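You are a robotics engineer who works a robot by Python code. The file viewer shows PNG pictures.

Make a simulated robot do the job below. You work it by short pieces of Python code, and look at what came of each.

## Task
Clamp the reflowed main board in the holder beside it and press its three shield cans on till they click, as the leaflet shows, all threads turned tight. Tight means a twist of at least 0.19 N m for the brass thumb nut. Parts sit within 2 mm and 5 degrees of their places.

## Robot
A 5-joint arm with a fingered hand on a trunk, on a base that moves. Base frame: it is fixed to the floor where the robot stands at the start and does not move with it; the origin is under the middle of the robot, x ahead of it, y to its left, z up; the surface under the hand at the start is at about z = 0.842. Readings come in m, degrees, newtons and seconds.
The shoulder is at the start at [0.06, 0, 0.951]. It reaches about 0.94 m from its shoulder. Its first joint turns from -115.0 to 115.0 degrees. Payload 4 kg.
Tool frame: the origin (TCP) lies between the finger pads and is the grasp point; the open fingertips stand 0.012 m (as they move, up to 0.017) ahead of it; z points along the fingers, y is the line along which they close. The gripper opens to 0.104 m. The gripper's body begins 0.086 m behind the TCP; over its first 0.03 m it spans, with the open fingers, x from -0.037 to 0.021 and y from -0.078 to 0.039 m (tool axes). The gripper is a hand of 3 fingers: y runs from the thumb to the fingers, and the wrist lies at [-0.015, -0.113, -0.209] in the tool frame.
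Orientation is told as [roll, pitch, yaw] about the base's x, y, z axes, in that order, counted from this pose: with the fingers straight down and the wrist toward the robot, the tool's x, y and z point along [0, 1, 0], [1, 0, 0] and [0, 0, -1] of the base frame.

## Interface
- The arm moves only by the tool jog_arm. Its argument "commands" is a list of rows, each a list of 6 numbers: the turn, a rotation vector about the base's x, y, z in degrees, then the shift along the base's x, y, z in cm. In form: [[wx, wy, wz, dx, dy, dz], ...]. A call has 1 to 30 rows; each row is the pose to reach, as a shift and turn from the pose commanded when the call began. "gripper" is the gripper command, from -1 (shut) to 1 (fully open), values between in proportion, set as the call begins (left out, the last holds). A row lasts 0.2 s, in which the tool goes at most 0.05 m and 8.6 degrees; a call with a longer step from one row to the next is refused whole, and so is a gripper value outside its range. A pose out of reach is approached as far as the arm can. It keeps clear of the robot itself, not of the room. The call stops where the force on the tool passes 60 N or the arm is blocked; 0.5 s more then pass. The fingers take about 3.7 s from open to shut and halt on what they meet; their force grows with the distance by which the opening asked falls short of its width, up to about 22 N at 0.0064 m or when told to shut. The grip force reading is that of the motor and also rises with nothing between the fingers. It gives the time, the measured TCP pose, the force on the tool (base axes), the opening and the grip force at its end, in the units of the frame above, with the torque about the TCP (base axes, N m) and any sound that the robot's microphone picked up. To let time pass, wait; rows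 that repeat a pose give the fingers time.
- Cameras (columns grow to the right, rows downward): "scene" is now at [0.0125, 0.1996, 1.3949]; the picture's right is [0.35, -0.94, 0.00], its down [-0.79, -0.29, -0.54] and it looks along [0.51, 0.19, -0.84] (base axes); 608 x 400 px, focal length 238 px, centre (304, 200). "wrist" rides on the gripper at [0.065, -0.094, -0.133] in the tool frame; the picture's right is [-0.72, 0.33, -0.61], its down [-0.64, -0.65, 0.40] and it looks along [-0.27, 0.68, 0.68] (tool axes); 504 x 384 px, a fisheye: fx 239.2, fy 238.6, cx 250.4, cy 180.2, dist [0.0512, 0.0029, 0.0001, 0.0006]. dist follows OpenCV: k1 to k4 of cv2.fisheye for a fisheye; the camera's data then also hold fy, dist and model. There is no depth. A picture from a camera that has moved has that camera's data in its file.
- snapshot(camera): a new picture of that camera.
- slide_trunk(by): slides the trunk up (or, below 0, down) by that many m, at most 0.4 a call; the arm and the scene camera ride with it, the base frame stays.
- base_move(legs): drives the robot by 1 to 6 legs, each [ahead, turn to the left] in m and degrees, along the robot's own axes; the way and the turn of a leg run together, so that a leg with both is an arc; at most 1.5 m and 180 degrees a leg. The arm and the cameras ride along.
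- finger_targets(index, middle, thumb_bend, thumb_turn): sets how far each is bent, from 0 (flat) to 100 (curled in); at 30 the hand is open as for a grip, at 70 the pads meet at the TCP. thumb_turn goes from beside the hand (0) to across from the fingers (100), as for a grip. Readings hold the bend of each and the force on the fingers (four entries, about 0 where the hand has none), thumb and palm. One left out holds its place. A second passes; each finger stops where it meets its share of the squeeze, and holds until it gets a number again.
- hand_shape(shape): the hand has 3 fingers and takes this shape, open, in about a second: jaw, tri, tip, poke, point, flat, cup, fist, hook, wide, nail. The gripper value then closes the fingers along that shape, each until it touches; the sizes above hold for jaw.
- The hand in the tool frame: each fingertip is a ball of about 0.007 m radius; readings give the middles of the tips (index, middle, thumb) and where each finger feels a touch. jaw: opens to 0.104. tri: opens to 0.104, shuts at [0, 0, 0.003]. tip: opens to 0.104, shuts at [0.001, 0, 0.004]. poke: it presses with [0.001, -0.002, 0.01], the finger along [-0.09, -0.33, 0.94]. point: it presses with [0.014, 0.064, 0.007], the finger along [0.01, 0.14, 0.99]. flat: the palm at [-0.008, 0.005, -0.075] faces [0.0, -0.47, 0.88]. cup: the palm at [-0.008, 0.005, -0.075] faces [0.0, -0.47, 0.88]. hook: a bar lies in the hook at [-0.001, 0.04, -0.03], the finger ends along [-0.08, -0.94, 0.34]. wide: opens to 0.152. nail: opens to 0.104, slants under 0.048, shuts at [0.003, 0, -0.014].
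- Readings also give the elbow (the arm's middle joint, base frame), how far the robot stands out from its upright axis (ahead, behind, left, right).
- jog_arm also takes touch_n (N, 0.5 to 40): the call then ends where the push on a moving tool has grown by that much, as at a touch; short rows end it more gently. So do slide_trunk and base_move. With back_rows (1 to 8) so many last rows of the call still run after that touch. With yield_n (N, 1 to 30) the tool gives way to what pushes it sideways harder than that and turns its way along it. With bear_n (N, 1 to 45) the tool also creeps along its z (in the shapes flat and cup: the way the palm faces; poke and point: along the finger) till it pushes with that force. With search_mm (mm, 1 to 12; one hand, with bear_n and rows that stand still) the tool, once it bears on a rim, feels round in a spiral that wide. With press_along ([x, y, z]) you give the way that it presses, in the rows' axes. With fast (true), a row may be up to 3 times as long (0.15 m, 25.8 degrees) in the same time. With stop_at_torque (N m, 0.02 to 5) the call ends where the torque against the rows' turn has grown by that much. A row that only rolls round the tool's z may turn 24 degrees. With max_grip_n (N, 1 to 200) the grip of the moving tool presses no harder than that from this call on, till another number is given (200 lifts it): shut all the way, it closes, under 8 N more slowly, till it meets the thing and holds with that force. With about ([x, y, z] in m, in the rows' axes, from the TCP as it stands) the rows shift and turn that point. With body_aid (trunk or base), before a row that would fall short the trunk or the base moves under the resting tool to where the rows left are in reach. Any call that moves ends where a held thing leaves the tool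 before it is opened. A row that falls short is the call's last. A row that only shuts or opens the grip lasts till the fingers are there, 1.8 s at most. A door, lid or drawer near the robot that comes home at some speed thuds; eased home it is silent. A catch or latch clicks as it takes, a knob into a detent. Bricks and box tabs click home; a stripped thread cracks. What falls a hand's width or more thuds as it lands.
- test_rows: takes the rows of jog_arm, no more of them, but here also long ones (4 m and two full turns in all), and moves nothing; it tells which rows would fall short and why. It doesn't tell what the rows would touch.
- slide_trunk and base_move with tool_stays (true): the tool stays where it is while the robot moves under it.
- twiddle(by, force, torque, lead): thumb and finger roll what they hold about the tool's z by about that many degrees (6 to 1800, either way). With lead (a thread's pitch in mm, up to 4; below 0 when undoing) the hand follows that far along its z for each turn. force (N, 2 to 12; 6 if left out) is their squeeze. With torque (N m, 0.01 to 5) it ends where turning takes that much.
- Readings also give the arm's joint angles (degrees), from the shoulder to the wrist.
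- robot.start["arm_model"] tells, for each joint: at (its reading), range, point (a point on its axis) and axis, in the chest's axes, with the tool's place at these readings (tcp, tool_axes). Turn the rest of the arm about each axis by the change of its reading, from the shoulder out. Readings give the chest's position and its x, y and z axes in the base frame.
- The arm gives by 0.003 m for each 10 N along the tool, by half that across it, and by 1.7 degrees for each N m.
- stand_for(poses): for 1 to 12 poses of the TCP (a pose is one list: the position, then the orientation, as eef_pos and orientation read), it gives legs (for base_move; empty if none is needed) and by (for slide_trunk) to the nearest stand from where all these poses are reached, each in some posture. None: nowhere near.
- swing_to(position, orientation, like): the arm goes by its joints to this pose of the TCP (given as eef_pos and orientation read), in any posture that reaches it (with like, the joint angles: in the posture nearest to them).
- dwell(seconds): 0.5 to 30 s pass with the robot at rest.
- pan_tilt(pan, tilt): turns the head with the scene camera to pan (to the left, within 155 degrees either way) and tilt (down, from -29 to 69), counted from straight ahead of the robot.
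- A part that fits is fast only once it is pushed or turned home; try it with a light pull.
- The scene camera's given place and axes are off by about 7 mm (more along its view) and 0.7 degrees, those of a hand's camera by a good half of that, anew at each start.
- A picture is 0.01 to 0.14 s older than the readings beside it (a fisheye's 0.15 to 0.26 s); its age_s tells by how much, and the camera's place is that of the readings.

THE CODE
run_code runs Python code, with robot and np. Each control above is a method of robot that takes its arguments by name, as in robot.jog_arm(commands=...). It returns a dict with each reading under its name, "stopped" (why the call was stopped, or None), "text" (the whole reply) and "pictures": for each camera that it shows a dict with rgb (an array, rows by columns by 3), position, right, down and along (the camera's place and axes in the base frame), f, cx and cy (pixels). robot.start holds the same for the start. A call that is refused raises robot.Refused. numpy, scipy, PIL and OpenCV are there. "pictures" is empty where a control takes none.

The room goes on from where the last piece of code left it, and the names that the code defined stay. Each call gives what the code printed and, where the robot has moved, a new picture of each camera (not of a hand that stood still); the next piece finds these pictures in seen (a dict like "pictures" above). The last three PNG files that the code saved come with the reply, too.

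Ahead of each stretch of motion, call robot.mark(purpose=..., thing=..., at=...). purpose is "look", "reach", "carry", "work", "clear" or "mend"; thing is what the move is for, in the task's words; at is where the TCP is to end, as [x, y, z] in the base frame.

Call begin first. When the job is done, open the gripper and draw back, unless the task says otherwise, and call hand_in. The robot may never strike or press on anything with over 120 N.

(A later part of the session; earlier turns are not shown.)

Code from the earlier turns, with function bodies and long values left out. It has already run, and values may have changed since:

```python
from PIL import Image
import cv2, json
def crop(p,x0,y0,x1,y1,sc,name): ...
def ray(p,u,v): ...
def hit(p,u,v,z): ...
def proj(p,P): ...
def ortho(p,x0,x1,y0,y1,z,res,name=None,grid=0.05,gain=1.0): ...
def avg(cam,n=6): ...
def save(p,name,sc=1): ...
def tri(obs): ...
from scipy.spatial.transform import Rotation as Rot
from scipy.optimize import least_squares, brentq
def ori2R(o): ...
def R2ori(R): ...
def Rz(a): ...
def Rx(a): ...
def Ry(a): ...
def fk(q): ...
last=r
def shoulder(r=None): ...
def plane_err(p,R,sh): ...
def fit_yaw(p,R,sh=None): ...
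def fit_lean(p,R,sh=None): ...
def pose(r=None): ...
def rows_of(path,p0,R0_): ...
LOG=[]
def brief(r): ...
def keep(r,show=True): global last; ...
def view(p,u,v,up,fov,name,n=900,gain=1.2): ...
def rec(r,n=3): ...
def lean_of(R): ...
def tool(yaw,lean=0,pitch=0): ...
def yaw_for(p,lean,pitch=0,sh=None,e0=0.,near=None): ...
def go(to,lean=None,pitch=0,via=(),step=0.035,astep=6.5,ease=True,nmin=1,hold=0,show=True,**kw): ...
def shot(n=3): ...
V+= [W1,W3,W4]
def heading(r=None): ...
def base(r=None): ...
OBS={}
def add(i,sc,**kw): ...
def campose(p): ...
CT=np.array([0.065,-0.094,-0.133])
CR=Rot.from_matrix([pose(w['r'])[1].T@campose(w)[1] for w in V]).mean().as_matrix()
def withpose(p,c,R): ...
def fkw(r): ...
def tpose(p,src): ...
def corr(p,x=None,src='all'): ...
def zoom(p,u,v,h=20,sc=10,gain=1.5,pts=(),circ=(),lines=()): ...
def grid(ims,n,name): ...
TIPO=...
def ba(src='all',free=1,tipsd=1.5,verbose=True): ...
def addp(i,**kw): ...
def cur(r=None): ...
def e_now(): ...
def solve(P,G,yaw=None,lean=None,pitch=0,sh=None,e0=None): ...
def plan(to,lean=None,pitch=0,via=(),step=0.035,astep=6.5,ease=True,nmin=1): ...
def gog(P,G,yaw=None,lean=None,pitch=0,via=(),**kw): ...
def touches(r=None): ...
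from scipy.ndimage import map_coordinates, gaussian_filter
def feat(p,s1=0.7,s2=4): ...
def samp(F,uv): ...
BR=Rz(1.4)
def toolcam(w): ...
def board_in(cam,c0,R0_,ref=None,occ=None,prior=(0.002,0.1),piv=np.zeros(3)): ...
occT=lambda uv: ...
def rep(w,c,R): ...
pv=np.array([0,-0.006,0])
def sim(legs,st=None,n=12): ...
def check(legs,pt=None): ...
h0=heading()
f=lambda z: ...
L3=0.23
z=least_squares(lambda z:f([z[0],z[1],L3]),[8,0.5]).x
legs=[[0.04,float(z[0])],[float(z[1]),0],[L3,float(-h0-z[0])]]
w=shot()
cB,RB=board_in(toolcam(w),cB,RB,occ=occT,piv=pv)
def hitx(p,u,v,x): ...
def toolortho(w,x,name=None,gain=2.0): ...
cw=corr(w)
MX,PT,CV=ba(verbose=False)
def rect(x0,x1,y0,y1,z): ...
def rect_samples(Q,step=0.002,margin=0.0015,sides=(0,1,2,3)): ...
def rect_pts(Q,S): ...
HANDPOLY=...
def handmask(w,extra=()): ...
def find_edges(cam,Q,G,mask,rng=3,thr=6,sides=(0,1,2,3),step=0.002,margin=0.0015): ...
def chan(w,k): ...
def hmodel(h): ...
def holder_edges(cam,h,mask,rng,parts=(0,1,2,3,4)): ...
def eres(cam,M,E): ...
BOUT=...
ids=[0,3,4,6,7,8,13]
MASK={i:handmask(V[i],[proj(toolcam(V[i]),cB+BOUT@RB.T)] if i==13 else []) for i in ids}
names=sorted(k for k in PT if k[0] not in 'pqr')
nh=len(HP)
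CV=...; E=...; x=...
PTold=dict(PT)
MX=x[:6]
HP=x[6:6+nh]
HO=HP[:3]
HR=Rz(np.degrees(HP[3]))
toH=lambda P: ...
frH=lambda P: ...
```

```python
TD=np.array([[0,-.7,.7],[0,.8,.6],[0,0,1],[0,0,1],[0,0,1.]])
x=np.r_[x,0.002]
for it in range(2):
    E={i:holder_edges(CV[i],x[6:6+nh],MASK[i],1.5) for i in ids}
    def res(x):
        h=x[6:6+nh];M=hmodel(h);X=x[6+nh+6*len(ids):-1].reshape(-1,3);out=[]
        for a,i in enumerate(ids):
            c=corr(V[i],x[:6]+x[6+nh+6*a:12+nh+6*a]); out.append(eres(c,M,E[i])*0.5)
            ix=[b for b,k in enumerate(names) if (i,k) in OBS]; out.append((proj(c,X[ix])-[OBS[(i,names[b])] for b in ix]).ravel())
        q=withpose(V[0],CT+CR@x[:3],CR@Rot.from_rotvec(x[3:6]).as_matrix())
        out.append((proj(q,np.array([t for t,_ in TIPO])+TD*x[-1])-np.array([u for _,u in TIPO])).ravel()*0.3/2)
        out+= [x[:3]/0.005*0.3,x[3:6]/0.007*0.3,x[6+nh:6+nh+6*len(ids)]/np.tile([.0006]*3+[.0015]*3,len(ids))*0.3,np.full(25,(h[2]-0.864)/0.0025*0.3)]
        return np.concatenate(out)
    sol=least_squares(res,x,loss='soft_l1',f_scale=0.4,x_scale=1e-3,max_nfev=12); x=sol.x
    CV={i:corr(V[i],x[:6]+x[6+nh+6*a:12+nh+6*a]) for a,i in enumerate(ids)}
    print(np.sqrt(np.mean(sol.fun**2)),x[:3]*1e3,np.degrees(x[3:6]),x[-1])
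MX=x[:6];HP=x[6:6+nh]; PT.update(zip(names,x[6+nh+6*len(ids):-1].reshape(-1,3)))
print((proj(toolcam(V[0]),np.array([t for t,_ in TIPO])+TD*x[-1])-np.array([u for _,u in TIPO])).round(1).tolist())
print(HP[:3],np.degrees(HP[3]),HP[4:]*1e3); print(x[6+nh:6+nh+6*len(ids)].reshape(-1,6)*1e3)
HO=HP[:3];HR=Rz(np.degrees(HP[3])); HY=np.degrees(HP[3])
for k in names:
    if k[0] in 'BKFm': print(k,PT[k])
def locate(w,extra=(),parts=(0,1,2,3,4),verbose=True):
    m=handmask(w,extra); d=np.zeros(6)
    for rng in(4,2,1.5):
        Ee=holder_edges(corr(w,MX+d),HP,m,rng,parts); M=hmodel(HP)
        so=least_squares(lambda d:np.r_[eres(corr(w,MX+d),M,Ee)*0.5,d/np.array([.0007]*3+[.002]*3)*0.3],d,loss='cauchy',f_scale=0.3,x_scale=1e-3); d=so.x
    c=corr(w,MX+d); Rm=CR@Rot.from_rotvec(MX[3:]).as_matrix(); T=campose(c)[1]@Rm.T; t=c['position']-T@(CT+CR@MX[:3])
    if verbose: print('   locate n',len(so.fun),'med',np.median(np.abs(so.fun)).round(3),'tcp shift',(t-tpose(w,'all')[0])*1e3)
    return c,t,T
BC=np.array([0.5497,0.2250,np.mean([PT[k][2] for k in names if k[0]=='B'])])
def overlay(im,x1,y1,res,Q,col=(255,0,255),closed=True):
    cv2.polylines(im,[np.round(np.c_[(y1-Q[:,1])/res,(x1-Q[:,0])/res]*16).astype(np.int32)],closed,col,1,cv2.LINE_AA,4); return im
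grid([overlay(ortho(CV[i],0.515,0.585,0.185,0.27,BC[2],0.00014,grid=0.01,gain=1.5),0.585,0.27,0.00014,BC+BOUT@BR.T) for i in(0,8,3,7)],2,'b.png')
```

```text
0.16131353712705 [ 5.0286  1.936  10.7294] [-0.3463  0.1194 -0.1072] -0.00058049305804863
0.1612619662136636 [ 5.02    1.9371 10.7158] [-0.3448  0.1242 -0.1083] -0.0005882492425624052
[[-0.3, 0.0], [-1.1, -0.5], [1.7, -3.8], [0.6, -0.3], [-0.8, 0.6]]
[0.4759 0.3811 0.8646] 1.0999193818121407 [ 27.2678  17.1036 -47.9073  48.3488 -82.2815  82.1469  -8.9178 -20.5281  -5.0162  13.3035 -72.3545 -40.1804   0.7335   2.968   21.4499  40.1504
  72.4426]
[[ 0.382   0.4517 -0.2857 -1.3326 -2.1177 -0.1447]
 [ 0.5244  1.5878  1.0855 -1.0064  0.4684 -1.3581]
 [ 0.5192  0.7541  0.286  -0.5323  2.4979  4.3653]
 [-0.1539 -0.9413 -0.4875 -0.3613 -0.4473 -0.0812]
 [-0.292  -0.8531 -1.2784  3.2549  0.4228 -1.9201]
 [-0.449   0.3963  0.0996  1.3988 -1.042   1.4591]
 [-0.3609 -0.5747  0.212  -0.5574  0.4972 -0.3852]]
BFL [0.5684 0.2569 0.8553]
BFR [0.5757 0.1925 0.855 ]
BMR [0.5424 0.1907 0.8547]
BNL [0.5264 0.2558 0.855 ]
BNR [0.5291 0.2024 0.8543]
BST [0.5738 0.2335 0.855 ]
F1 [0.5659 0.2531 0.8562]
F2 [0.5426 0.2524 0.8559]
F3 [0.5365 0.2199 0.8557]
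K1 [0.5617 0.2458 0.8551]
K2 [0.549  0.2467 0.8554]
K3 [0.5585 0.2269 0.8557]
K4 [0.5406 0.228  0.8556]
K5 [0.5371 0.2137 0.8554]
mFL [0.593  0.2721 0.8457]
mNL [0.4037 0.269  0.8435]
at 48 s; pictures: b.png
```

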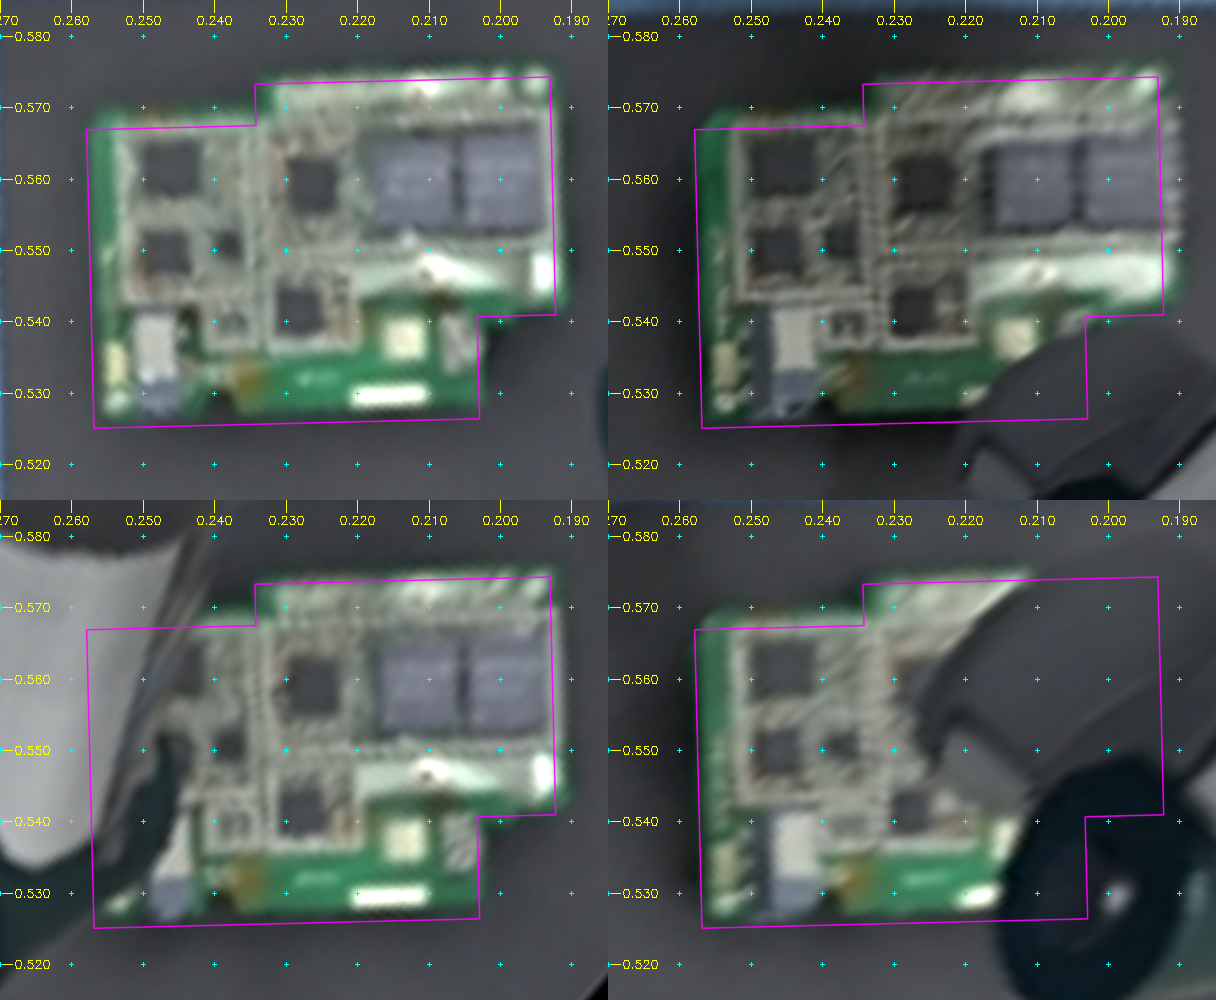

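```python
BC=np.array([0.5510,0.2240,0.8549]); BR=Rz(1.2)
cB,RB=board_in(toolcam(w),cB,RB,occ=occT,piv=pv); rep(w,cB,RB)
print('contacts in board frame',[(np.array(t)-cB)@RB*1e3 for t in LOG[-2]['touch'] if t])
dy=Rot.from_matrix(tool(0,-27)@RB).as_euler('xyz',degrees=True); print(dy)
r=gog(frH([-0.0065,0,0.010]),cB,yaw=90+HY-dy[2],pitch=0,via=[frH([-0.007,0,0.042])],step=0.006,touch_n=3); touches()
w=shot(); cB,RB=board_in(toolcam(w),cB,RB,occ=occT,piv=pv)
def boardH(w):
    c,t,T=locate(w,[proj(toolcam(w),cB+BOUT@RB.T)]); print('board in holder mm',toH(t+T@cB)*1e3,Rot.from_matrix(HR.T@T@RB@Rz(-90)).as_euler('xyz',degrees=True)); return c,t,T
c,t,T=boardH(w)
grid([zoom(c,230,215,100,5,1.8,lines=[proj(c,Q) for Q in hmodel(HP)[:1]+hmodel(HP)[3:]]+[proj(toolcam(w),cB+BOUT@RB.T)])],1,'c.png')
```

```text
in tool [ 0.0075  0.0008 -0.0083] world [0.493  0.3631 0.9065] rpy [-2.12  1.44 87.97]
contacts in board frame [array([22.1806, -4.1807,  0.7422]), array([-24.0577,  -2.8698,   0.2605])]
[-1.1084  1.2717 -1.2191]
time_s 51.0 | stopped stopped in row 10: the force on the tool changed by as much as was asked; the commanded pose now lies on the row's line, as far along as the tool got | eef_pos [0.4821, 0.378, 0.8759] | orientation [-27.8, 0.3, 92.2] | force [-4.2, 2.3, 3.4] | moment [-0.17, -0.05, -0.24] | finger_gap 0.0394 | grasp_force 6.7 | bend [66.0, 100.0, 43.0, 100.0] | finger forces [7.1, 0.1, 0.0, 0.0, 13.6, 0.0] | fingertips [[0.0005, 0.0262, -0.0139], [-0.0087, -0.0018, -0.0584], [0.0016, -0.0281, -0.0157]] | joint angles [-61.1, 4.7, 0.0, 129.4, 0.0, 1.1, -41.4] | robot x, y, heading [0.1688, -0.0386, -1.0] | chest position [0.1712, -0.0364, 0.9505]
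   EXTRA {'touch': [[0.0031, 0.0223, -0.0061], None, [0.0016, -0.0348, -0.0101]], "joints allow a turn about the tool's z of": [0.0, 0.0], 'stopped in row 10': "the force on the tool changed by as much as was asked; the commanded pose now lies on the row's line, as far along as the tool got"}
   G at [0.4716 0.3793 0.8776] yaw,pitch,lean [ 92.21   0.31 -27.82]
   touch world [0.4757 0.401  0.8776] rel. to tip (world axes, mm) [ 1.4915 -3.8887 -8.091 ]
   touch world [0.4774 0.3439 0.8821] rel. to tip (world axes, mm) [ 2.8709 -6.6205 -4.917 ]
   locate n 132 med 0.051 tcp shift [-0.7128  1.178  -1.1523]
board in holder mm [-5.1958 -0.9678 11.7545] [-0.0171 -2.8197 -1.3072]
at 51 s; pictures: scene, wrist, c.png
```

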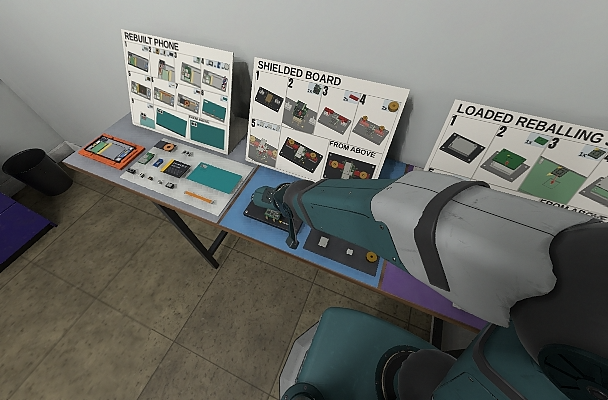

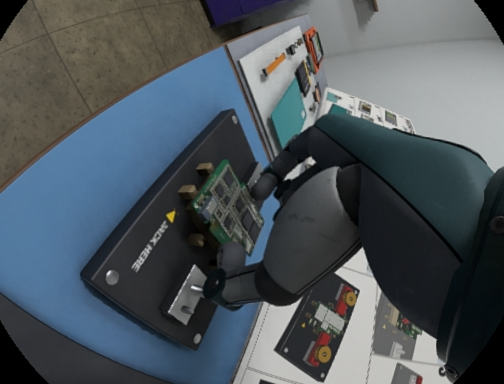

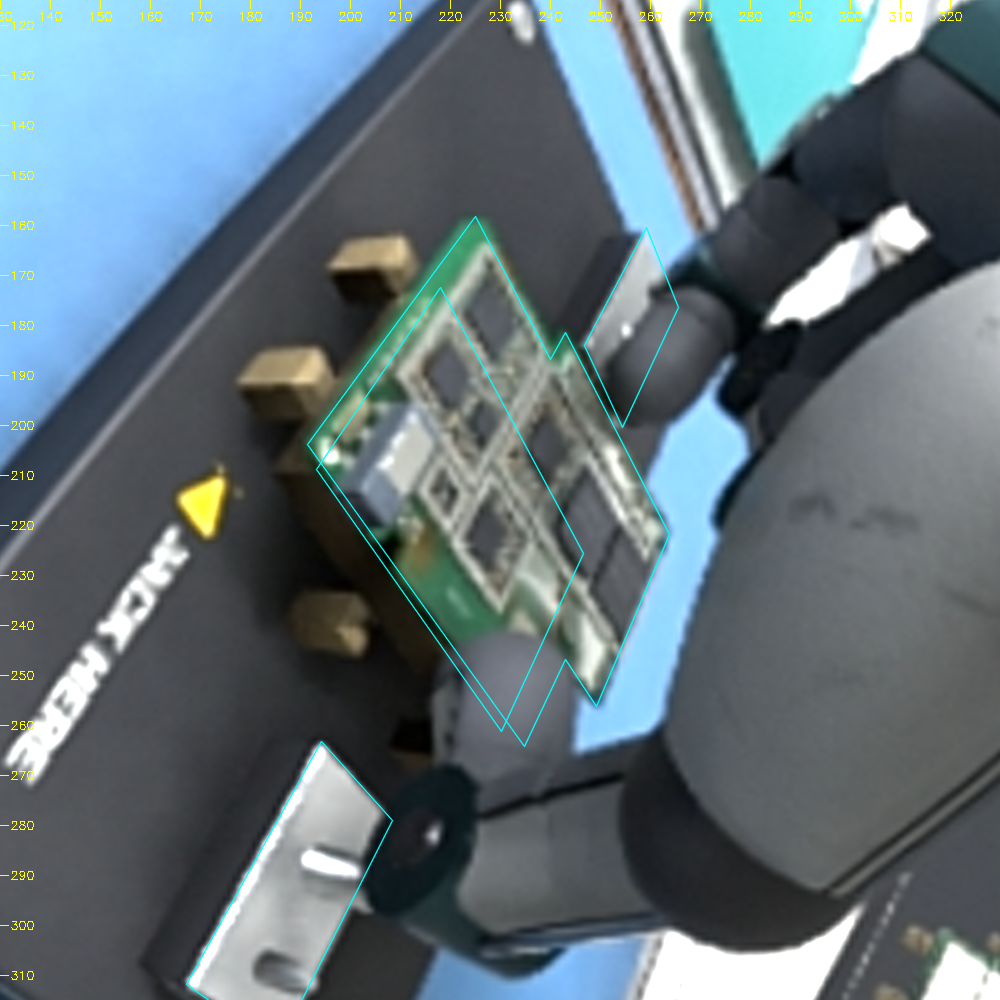

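```python
robot.mark(purpose='mend',thing='reflowed main board',at=list(solve(frH([-0.022,0,0.004]),cB,yaw=92.5)[0]))
r=gog(frH([-0.022,0,0.0055]),cB,yaw=92.6,via=[frH([-0.021,0,0.014])],step=0.005); touches()
w=shot(); cB,RB=board_in(toolcam(w),cB,RB,occ=occT,piv=pv); c,t,T=boardH(w)
def showB(c,w): grid([zoom(c,230,215,100,5,1.8,lines=[proj(c,Q) for Q in hmodel(HP)[3:]]+[proj(toolcam(w),cB+BOUT@RB.T)])],1,'c.png')
showB(c,w)
```

```text
time_s 52.7 | stopped None | eef_pos [0.462, 0.3822, 0.8665] | orientation [-26.4, -0.5, 92.7] | force [0.5, 0.0, -0.2] | moment [-0.04, -0.01, 0.03] | finger_gap 0.0394 | grasp_force 7.0 | bend [66.0, 100.0, 43.0, 100.0] | finger forces [7.1, 0.0, 0.0, 0.0, 7.3, 0.0] | fingertips [[0.0005, 0.0262, -0.0139], [-0.0087, -0.0018, -0.0584], [0.0017, -0.0279, -0.0149]] | joint angles [-63.3, 4.6, 0.0, 130.9, 0.0, -0.3, -39.1] | robot x, y, heading [0.1688, -0.0386, -1.0] | chest position [0.1717, -0.0364, 0.9505]
   EXTRA {'touch': [[0.0031, 0.0229, -0.0056], None, [0.0051, -0.0222, -0.0068]], "joints allow a turn about the tool's z of": [0.0, 0.0]}
   G at [0.4518 0.3824 0.8701] yaw,pitch,lean [ 92.73  -0.52 -26.38]
   touch world [0.4561 0.4052 0.8699] rel. to tip (world axes, mm) [ 1.5105 -3.1538 -8.6204]
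   touch world [0.4559 0.36   0.8697] rel. to tip (world axes, mm) [ 0.2766  5.7988 -8.7153]
   locate n 111 med 0.049 tcp shift [-0.3457  0.6641 -1.4486]
board in holder mm [-24.2901   2.0171   4.6165] [ 0.4818 -2.3002 -0.2188]
at 53 s; pictures: scene, wrist, c.png
```

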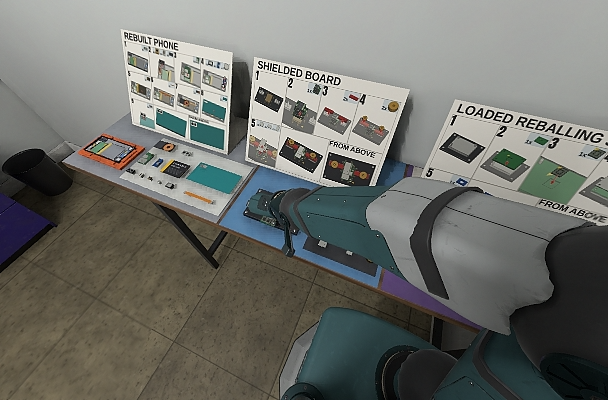

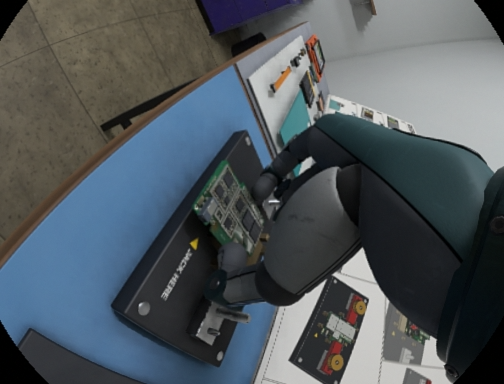

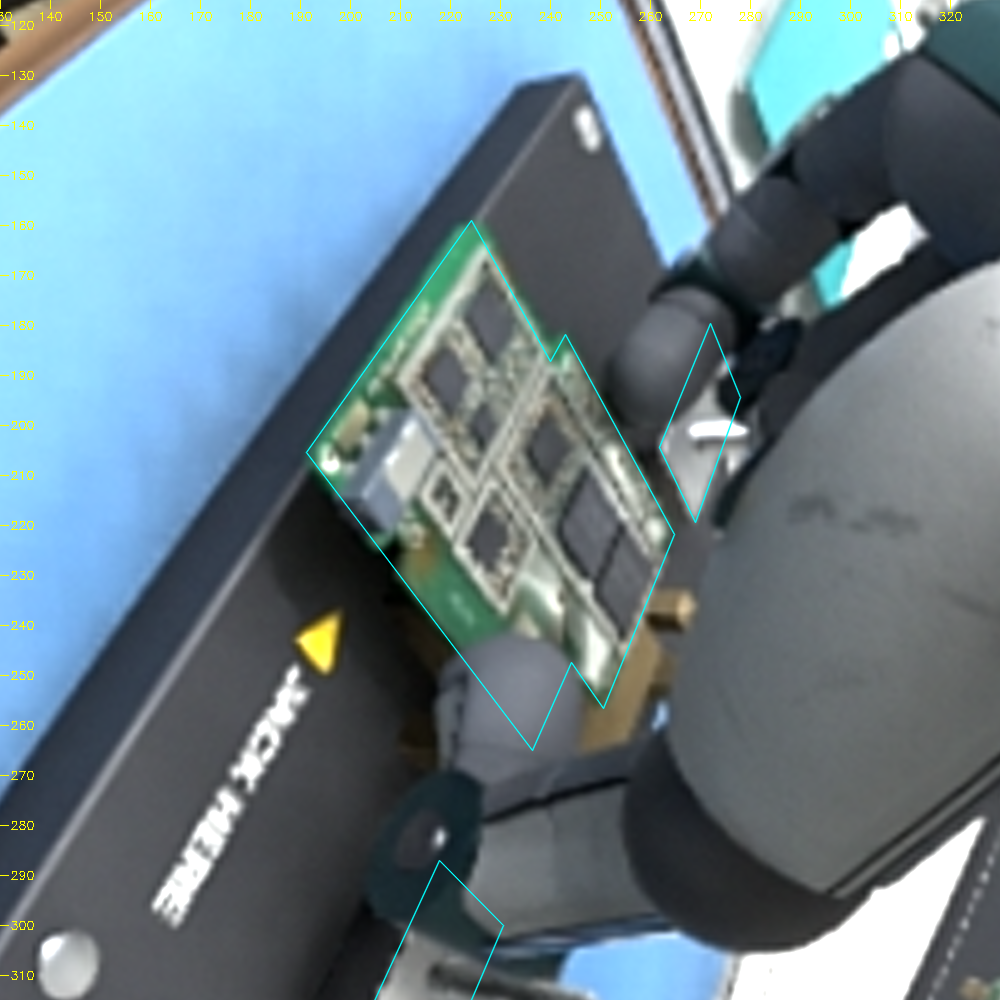

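```python
def nudge(d,n=1,hold=0,dlean=0,dpitch=0,**kw):
    "small relative shift in mm (base axes), lean kept"
    p,R=cur(); y,pi,l=lean_of(R)
    return go(p+np.array(d,float)*1e-3,l+dlean,pi+dpitch,nmin=n,hold=hold,ease=False,**kw)
r=nudge([1.3,-1.8,-1.8],n=2); touches()
w=shot(); cB,RB=board_in(toolcam(w),cB,RB,occ=occT,piv=pv); c,t,T=boardH(w); bw,Rw=t+T@cB,T@RB
r=keep(robot.jog_arm(commands=[[0]*6],gripper=-0.12)); touches()
w=shot(); cB2,RB2=board_in(toolcam(w),cB,RB,occ=occT,piv=pv)
c,t,T=locate(w,[proj(toolcam(w),cB2+BOUT@RB2.T)]); print('board in holder mm',toH(t+T@cB2)*1e3,Rot.from_matrix(HR.T@T@RB2@Rz(-90)).as_euler('xyz',degrees=True)); showB(c,w)
```

```text
time_s 53.2 | stopped None | eef_pos [0.4628, 0.381, 0.8646] | orientation [-26.4, -0.4, 92.6] | force [0.2, 0.0, 0.0] | moment [-0.01, 0.01, -0.01] | finger_gap 0.0394 | grasp_force 6.5 | bend [66.0, 100.0, 43.0, 100.0] | finger forces [7.0, 0.1, 0.0, 0.0, 7.2, 0.0] | fingertips [[0.0005, 0.0262, -0.0139], [-0.0087, -0.0018, -0.0584], [0.0017, -0.0279, -0.0149]] | joint angles [-63.0, 4.7, 0.0, 131.3, 0.0, -0.7, -39.3] | robot x, y, heading [0.1688, -0.0386, -1.0] | chest position [0.1717, -0.0365, 0.9505]
   EXTRA {'touch': [[0.0034, 0.0221, -0.0057], None, [0.0053, -0.0227, -0.0071]], "joints allow a turn about the tool's z of": [0.0, 0.0]}
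   touch world [0.457  0.4021 0.8675] rel. to tip (world axes, mm) [ 1.2344 -3.9861 -8.663 ]
   touch world [0.4567 0.3572 0.8675] rel. to tip (world axes, mm) [ 0.0093  5.2673 -8.5496]
   locate n 109 med 0.048 tcp shift [-0.7201  2.5668 -0.3661]
board in holder mm [-23.4355   1.7504   3.1723] [ 0.3912 -2.5002 -0.1772]
time_s 54.3 | stopped None | eef_pos [0.4628, 0.3811, 0.8647] | orientation [-26.5, -0.3, 92.5] | force [0.7, 0.6, 0.3] | moment [-0.02, 0.01, 0.0] | finger_gap 0.0441 | grasp_force 0.1 | bend [61.0, 95.0, 40.0, 100.0] | finger forces [0.0, 0.0, 0.1, 0.0, 0.0, 0.1] | fingertips [[0.0003, 0.0308, -0.014], [-0.0092, -0.0041, -0.0507], [0.0004, -0.0318, -0.0136]] | joint angles [-63.0, 4.7, 0.0, 131.3, 0.0, -0.6, -39.3] | robot x, y, heading [0.1688, -0.0386, -1.0] | chest position [0.1717, -0.0364, 0.9505]
   EXTRA {'mean force': [0.28, 0.02, -0.04], "joints allow a turn about the tool's z of": [0.0, 0.0]}
   locate n 106 med 0.05 tcp shift [-0.0654  1.1098 -0.7392]
board in holder mm [-22.7522  -0.3009   1.8179] [-0.1346  2.7781  0.8645]
at 54 s; pictures: scene, wrist, c.png
```

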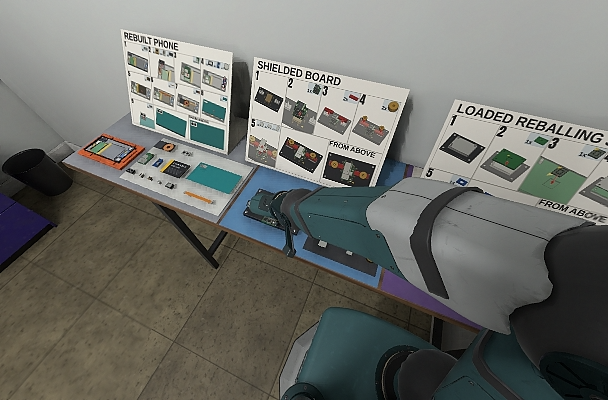

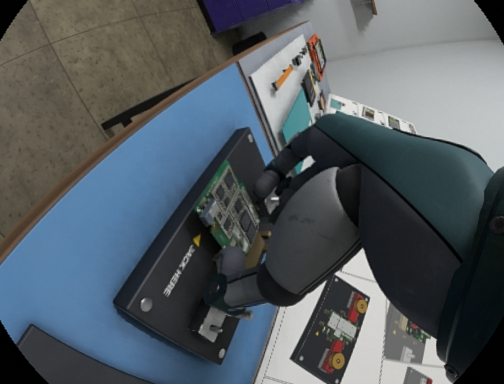

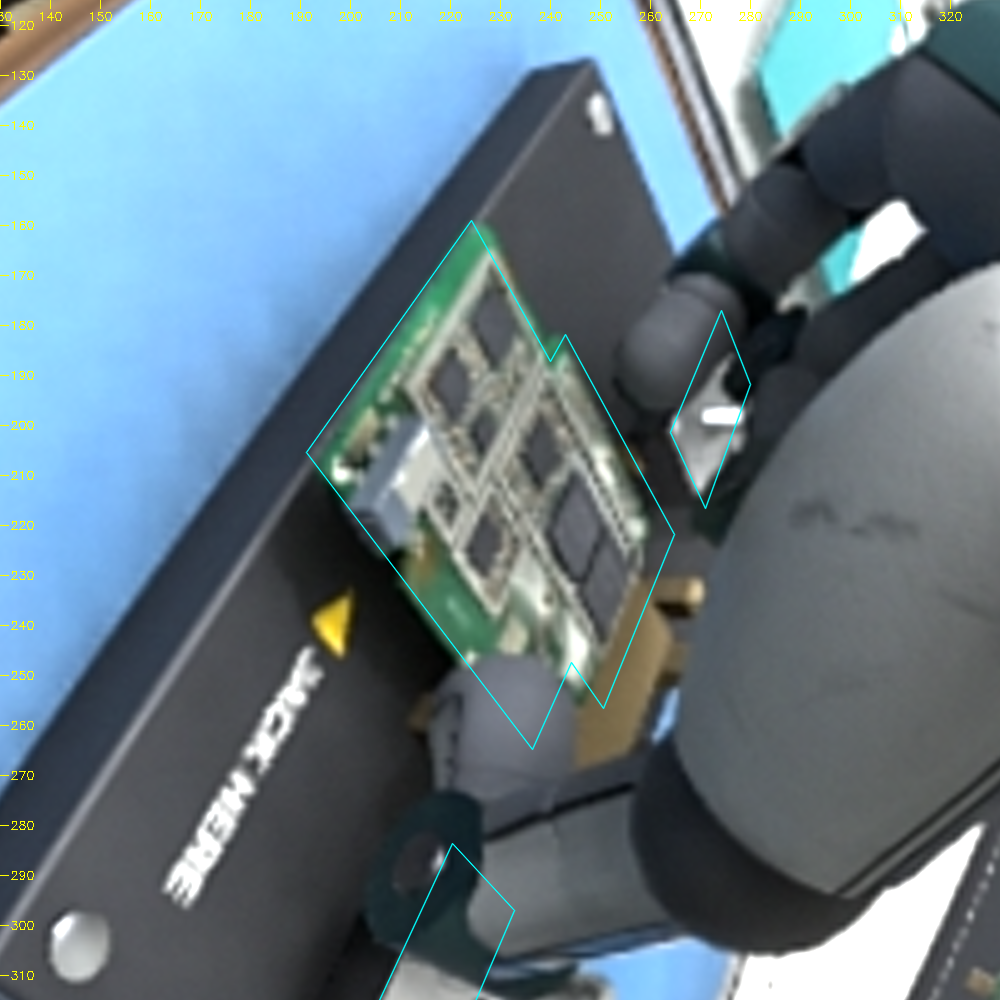

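```python
r=nudge([-8.0,-0.8,-1.6],n=2,dlean=0.5,touch_n=3); touches()
r=keep(robot.jog_arm(commands=[[0]*6]*2,gripper=-1,max_grip_n=7)); touches()
w=shot(); t2,T2=tpose(w,'all'); t1_,T1_=tpose(V[-2],'all')
cB,RB=board_in(toolcam(w),T2.T@(t1_+T1_@cB2-t2),T2.T@T1_@RB2,occ=occT); c,t,T=boardH(w); showB(c,w)
print('contacts in board frame',[(np.array(q)-cB)@RB*1e3 for q in last['touch'] if q])
```

```text
time_s 55.2 | stopped None | eef_pos [0.4548, 0.3794, 0.8625] | orientation [-25.8, -0.3, 92.8] | force [0.0, 0.1, -0.5] | moment [0.01, 0.03, 0.0] | finger_gap 0.0441 | grasp_force 0.0 | bend [61.0, 93.0, 40.0, 100.0] | finger forces [0.0, 0.1, 0.1, 0.0, 0.0, 0.0] | fingertips [[0.0003, 0.0308, -0.014], [-0.0091, -0.0045, -0.0487], [0.0004, -0.0318, -0.0136]] | joint angles [-63.8, 4.2, 0.0, 131.9, 0.0, -0.5, -38.6] | robot x, y, heading [0.1688, -0.0386, -1.0] | chest position [0.1717, -0.0365, 0.9505]
   EXTRA {"joints allow a turn about the tool's z of": [0.0, 0.0]}
time_s 56.5 | stopped None | eef_pos [0.4547, 0.3795, 0.8623] | orientation [-25.9, -0.2, 92.9] | force [0.5, 0.7, -0.7] | moment [-0.02, -0.02, -0.01] | finger_gap 0.04 | grasp_force 7.0 | bend [65.0, 97.0, 43.0, 100.0] | finger forces [5.2, 0.1, 0.1, 0.0, 5.3, 0.0] | fingertips [[0.0019, 0.0269, -0.0129], [-0.0083, -0.0042, -0.0519], [0.0008, -0.0285, -0.0155]] | joint angles [-63.8, 4.2, 0.0, 131.9, 0.0, -0.5, -38.6] | robot x, y, heading [0.1688, -0.0386, -1.0] | chest position [0.1717, -0.0364, 0.9505]
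   EXTRA {'mean force': [-0.04, 0.22, 0.17], 'touch': [[0.0026, 0.0229, -0.0061], None, [0.0022, -0.0229, -0.0063]], "joints allow a turn about the tool's z of": [0.0, 0.0]}
   touch world [0.4493 0.4022 0.867 ] rel. to tip (world axes, mm) [ 2.5351 -3.8445 -6.4439]
   touch world [0.4518 0.3565 0.8671] rel. to tip (world axes, mm) [ 2.4692  5.7769 -8.8595]
   locate n 101 med 0.049 tcp shift [ 0.0742  0.6488 -1.5179]
board in holder mm [-22.7642  -0.5267   2.1014] [-0.9676  3.0955  0.8019]
contacts in board frame [array([22.7959,  2.9684, -0.9796]), array([-22.9892,   1.9156,  -1.6558])]
at 57 s; pictures: scene, wrist, c.png
```

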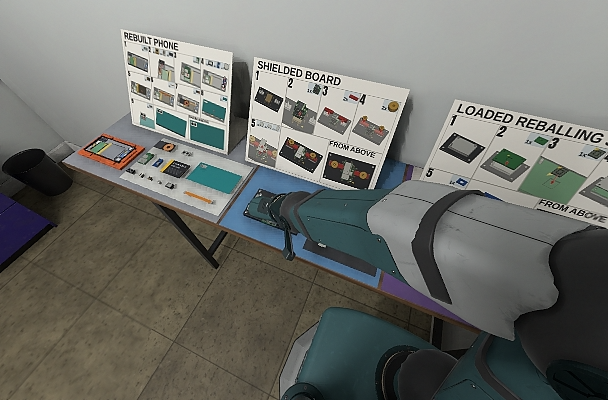

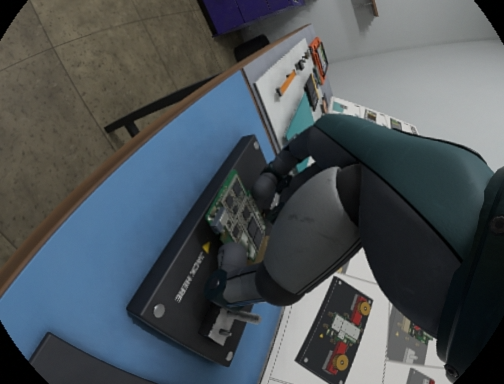

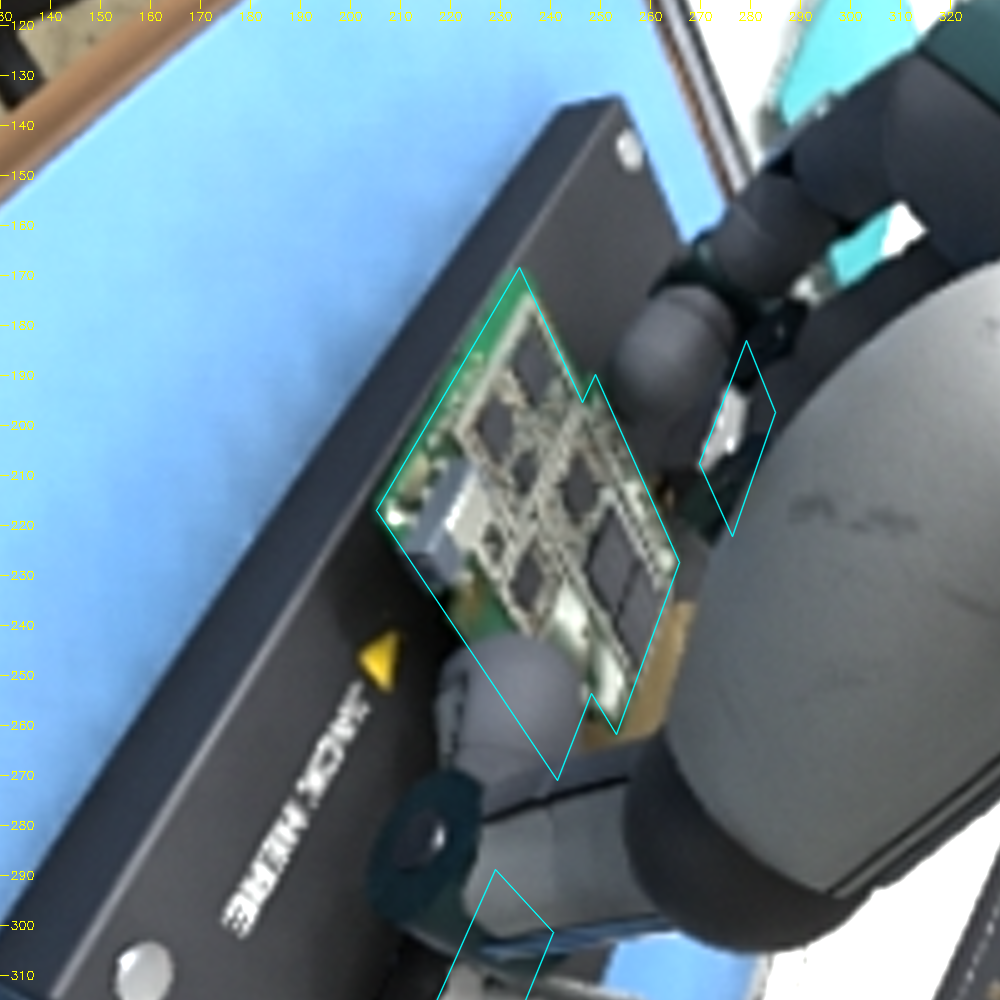

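```python
robot.mark(purpose='carry',thing='reflowed main board',at=list(solve(frH([0,0,0.003]),cB,yaw=92.1)[0]))
r=gog(frH([-0.003,-0.0005,0.0095]),cB,yaw=92.1,via=[frH([-0.022,-0.001,0.011]),frH([-0.018,-0.001,0.0105])],step=0.005,touch_n=2.5); touches()
w=shot(); cB,RB=board_in(toolcam(w),cB,RB,occ=occT); c,t,T=boardH(w); showB(c,w)
```

```text
time_s 58.4 | stopped None | eef_pos [0.4752, 0.3804, 0.8685] | orientation [-27.0, -0.1, 92.2] | force [0.2, -0.1, -0.5] | moment [-0.01, -0.03, -0.02] | finger_gap 0.0399 | grasp_force 7.1 | bend [65.0, 100.0, 43.0, 100.0] | finger forces [5.0, 0.1, 0.0, 0.1, 5.2, 0.0] | fingertips [[0.0019, 0.0269, -0.0129], [-0.0095, -0.0029, -0.0576], [0.0008, -0.0285, -0.0155]] | joint angles [-61.8, 5.1, 0.0, 130.0, 0.0, 0.2, -40.2] | robot x, y, heading [0.1688, -0.0386, -1.0] | chest position [0.1717, -0.0365, 0.9505]
   EXTRA {'touch': [[0.0012, 0.0223, -0.0068], None, [0.0018, -0.0229, -0.0068]], "joints allow a turn about the tool's z of": [0.0, 0.0]}
   G at [0.4731 0.3805 0.8731] yaw,pitch,lean [ 92.1   -0.07 -27.02]
   touch world [0.4706 0.4026 0.873 ] rel. to tip (world axes, mm) [ 3.5608 -4.466  -5.1221]
   touch world [0.4717 0.3574 0.8727] rel. to tip (world axes, mm) [ 2.8538  5.7189 -8.1976]
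   locate n 112 med 0.048 tcp shift [-0.1171  1.1996 -0.4441]
board in holder mm [-2.636   0.7479  7.7354] [-1.2524  2.3635  0.799 ]
at 58 s; pictures: scene, wrist, c.png
```

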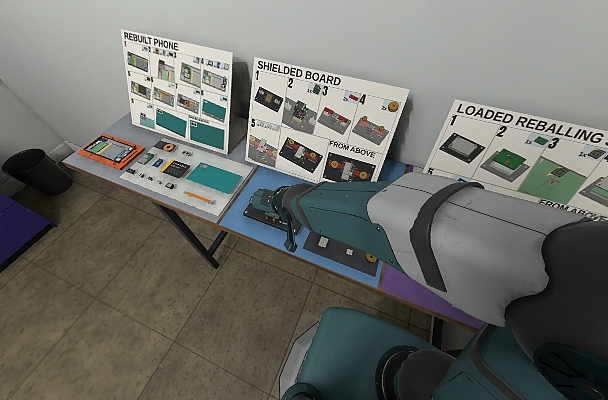

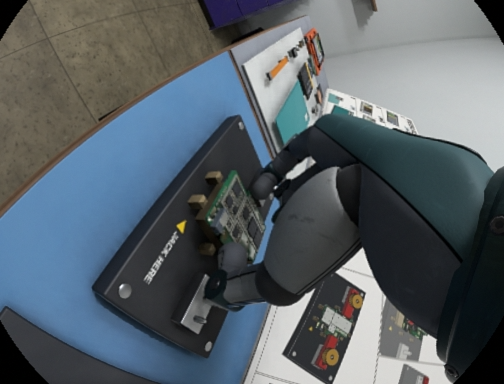

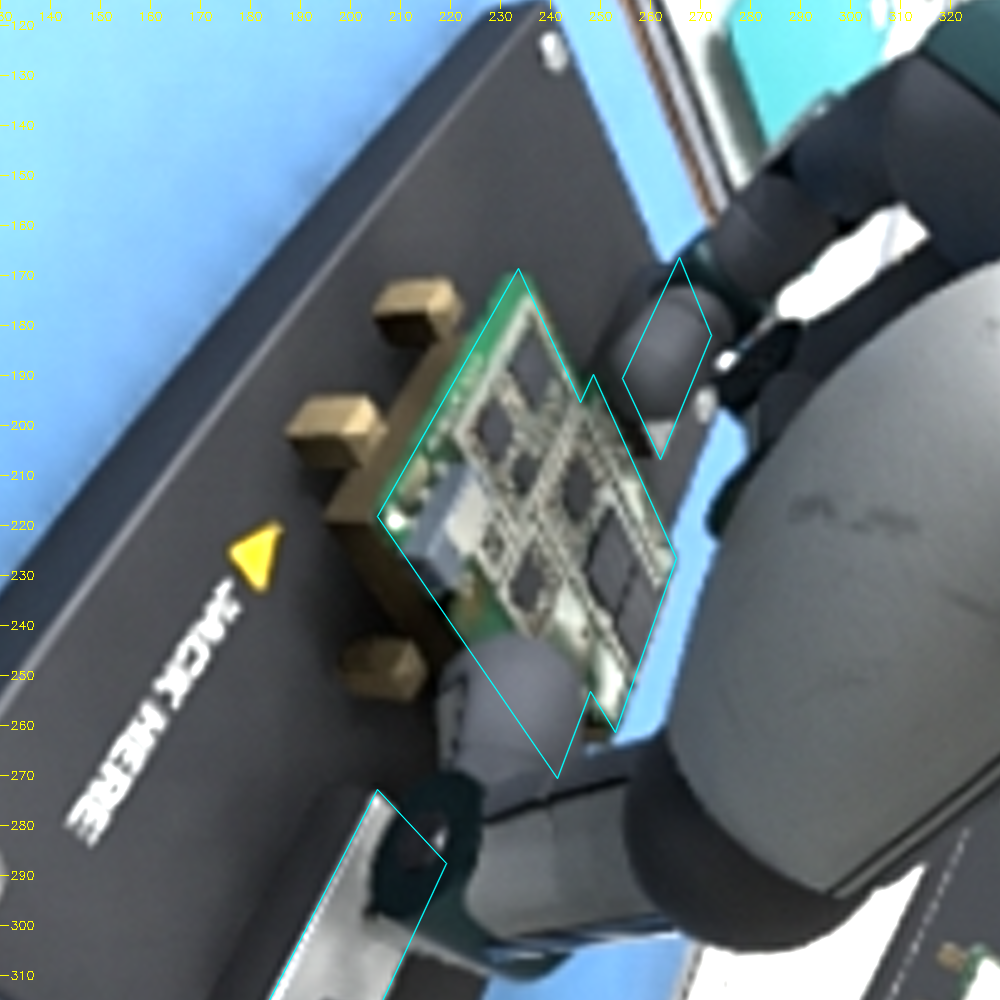

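```python
r=nudge([2.5,-0.8,-3.2],n=4,dlean=0.4,touch_n=2); touches()
w=shot(); cB,RB=board_in(toolcam(w),cB,RB,occ=occT); c,t,T=boardH(w); showB(c,w)
```

```text
time_s 59.5 | stopped None | eef_pos [0.4782, 0.3792, 0.8649] | orientation [-26.6, 0.2, 91.5] | force [-1.2, 0.1, -0.3] | moment [-0.06, -0.02, -0.06] | finger_gap 0.0399 | grasp_force 6.9 | bend [65.0, 100.0, 43.0, 100.0] | finger forces [5.1, 0.0, 0.1, 0.0, 6.7, 0.1] | fingertips [[0.0019, 0.0269, -0.0129], [-0.0095, -0.0029, -0.0576], [0.0008, -0.0285, -0.0155]] | joint angles [-61.4, 5.6, 0.0, 129.8, 0.0, 0.3, -39.9] | robot x, y, heading [0.1688, -0.0386, -1.0] | chest position [0.1717, -0.0364, 0.9505]
   EXTRA {'touch': [[0.0018, 0.0224, -0.006], None, [0.0015, -0.0228, -0.0074]], "joints allow a turn about the tool's z of": [0.0, 0.0]}
   touch world [0.4737 0.4015 0.869 ] rel. to tip (world axes, mm) [ 3.2958 -4.4379 -6.1084]
   touch world [0.4745 0.3563 0.8705] rel. to tip (world axes, mm) [ 2.8584  5.7493 -7.5739]
   locate n 109 med 0.046 tcp shift [-1.7031  1.3285  0.423 ]
board in holder mm [-1.062  -0.2964  5.5746] [-1.4423  2.7569  0.2313]
at 60 s; pictures: scene, wrist, c.png
```

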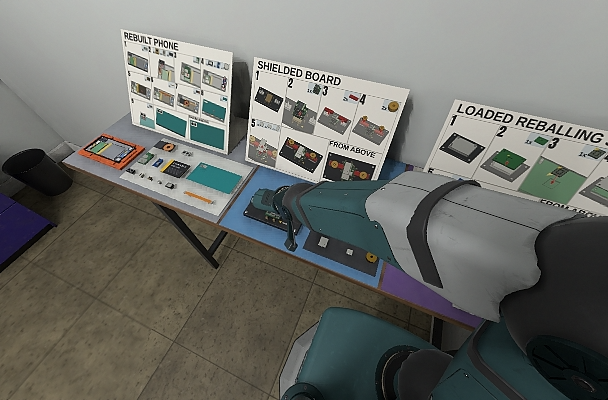

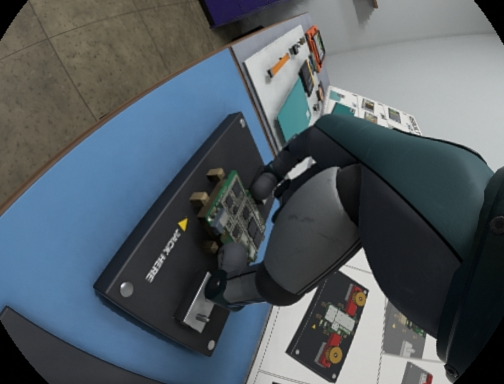

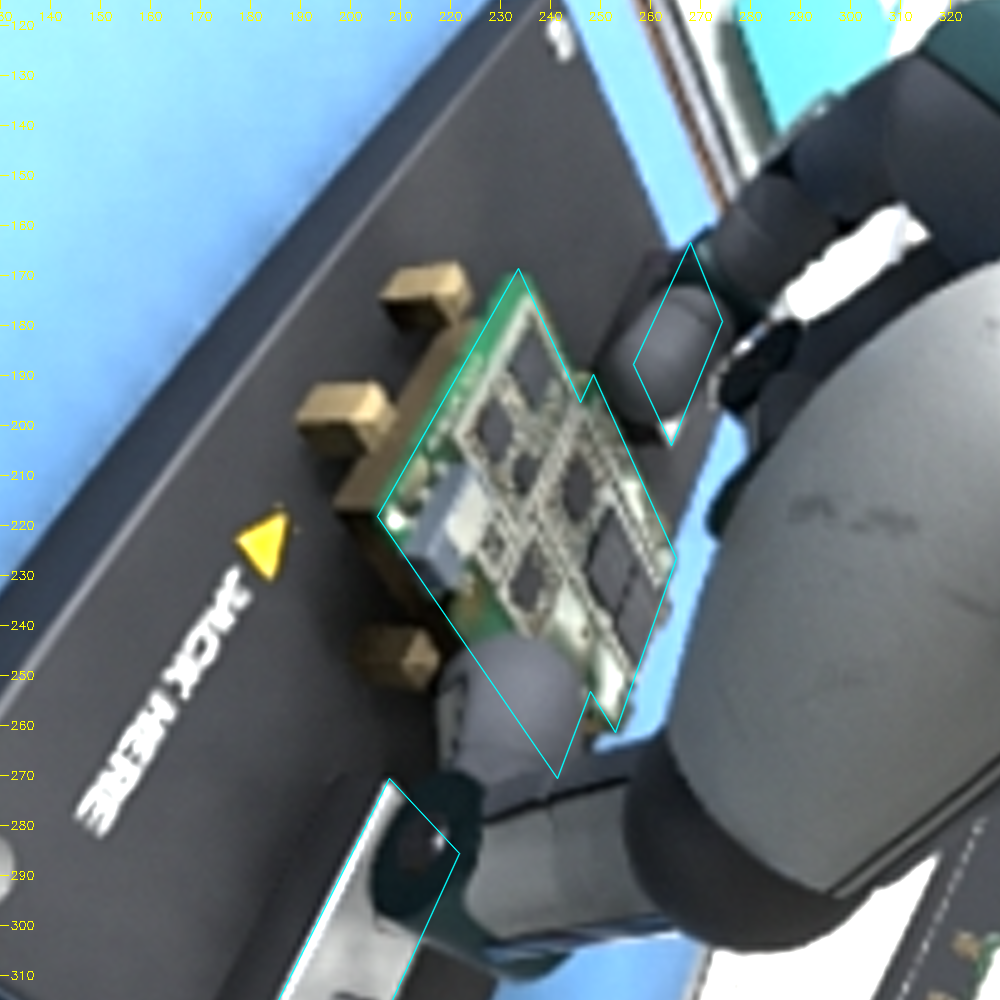

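```python
r=nudge([0.1,0,-2.0],n=3,touch_n=2); touches()
w=shot(); cB,RB=board_in(toolcam(w),cB,RB,occ=occT); c,t,T=boardH(w)
b=toH(t+T@cB)*1e3
if abs(b[0])<1.4 and abs(b[1])<1.1:
    robot.mark(purpose='clear',thing='reflowed main board',at=list(t+[-0.004,0,0.02]))
    r=keep(robot.jog_arm(commands=[[0]*6],gripper=-0.15)); touches()
    w=shot(); cB,RB=board_in(toolcam(w),cB,RB,occ=occT); c,t,T=boardH(w)
showB(c,w)
```

```text
time_s 60.5 | stopped None | eef_pos [0.4784, 0.378, 0.8624] | orientation [-26.6, 0.0, 91.2] | force [-3.1, 0.2, 1.7] | moment [-0.02, -0.05, -0.09] | finger_gap 0.0399 | grasp_force 7.0 | bend [65.0, 100.0, 43.0, 100.0] | finger forces [5.6, 0.1, 0.0, 0.0, 7.4, 0.0] | fingertips [[0.0019, 0.0269, -0.0129], [-0.0095, -0.0029, -0.0576], [0.0014, -0.0281, -0.014]] | joint angles [-61.3, 5.8, 0.0, 130.0, 0.0, -0.4, -39.7] | robot x, y, heading [0.1688, -0.0386, -1.0] | chest position [0.1715, -0.0365, 0.9505]
   EXTRA {'touch': [[0.0033, 0.0238, -0.0059], None, [0.003, -0.0221, -0.0062]], "joints allow a turn about the tool's z of": [0.0, 0.0]}
   touch world [0.4734 0.4024 0.8667] rel. to tip (world axes, mm) [ 1.9521 -3.0446 -6.8913]
   touch world [0.4745 0.3565 0.867 ] rel. to tip (world axes, mm) [ 1.9435  6.059  -7.6754]
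   locate n 103 med 0.05 tcp shift [-0.2472  0.8319  0.2615]
board in holder mm [ 0.814  -1.5078  3.7333] [-1.2596  3.3119 -0.8063]
at 61 s; pictures: scene, wrist, c.png
```

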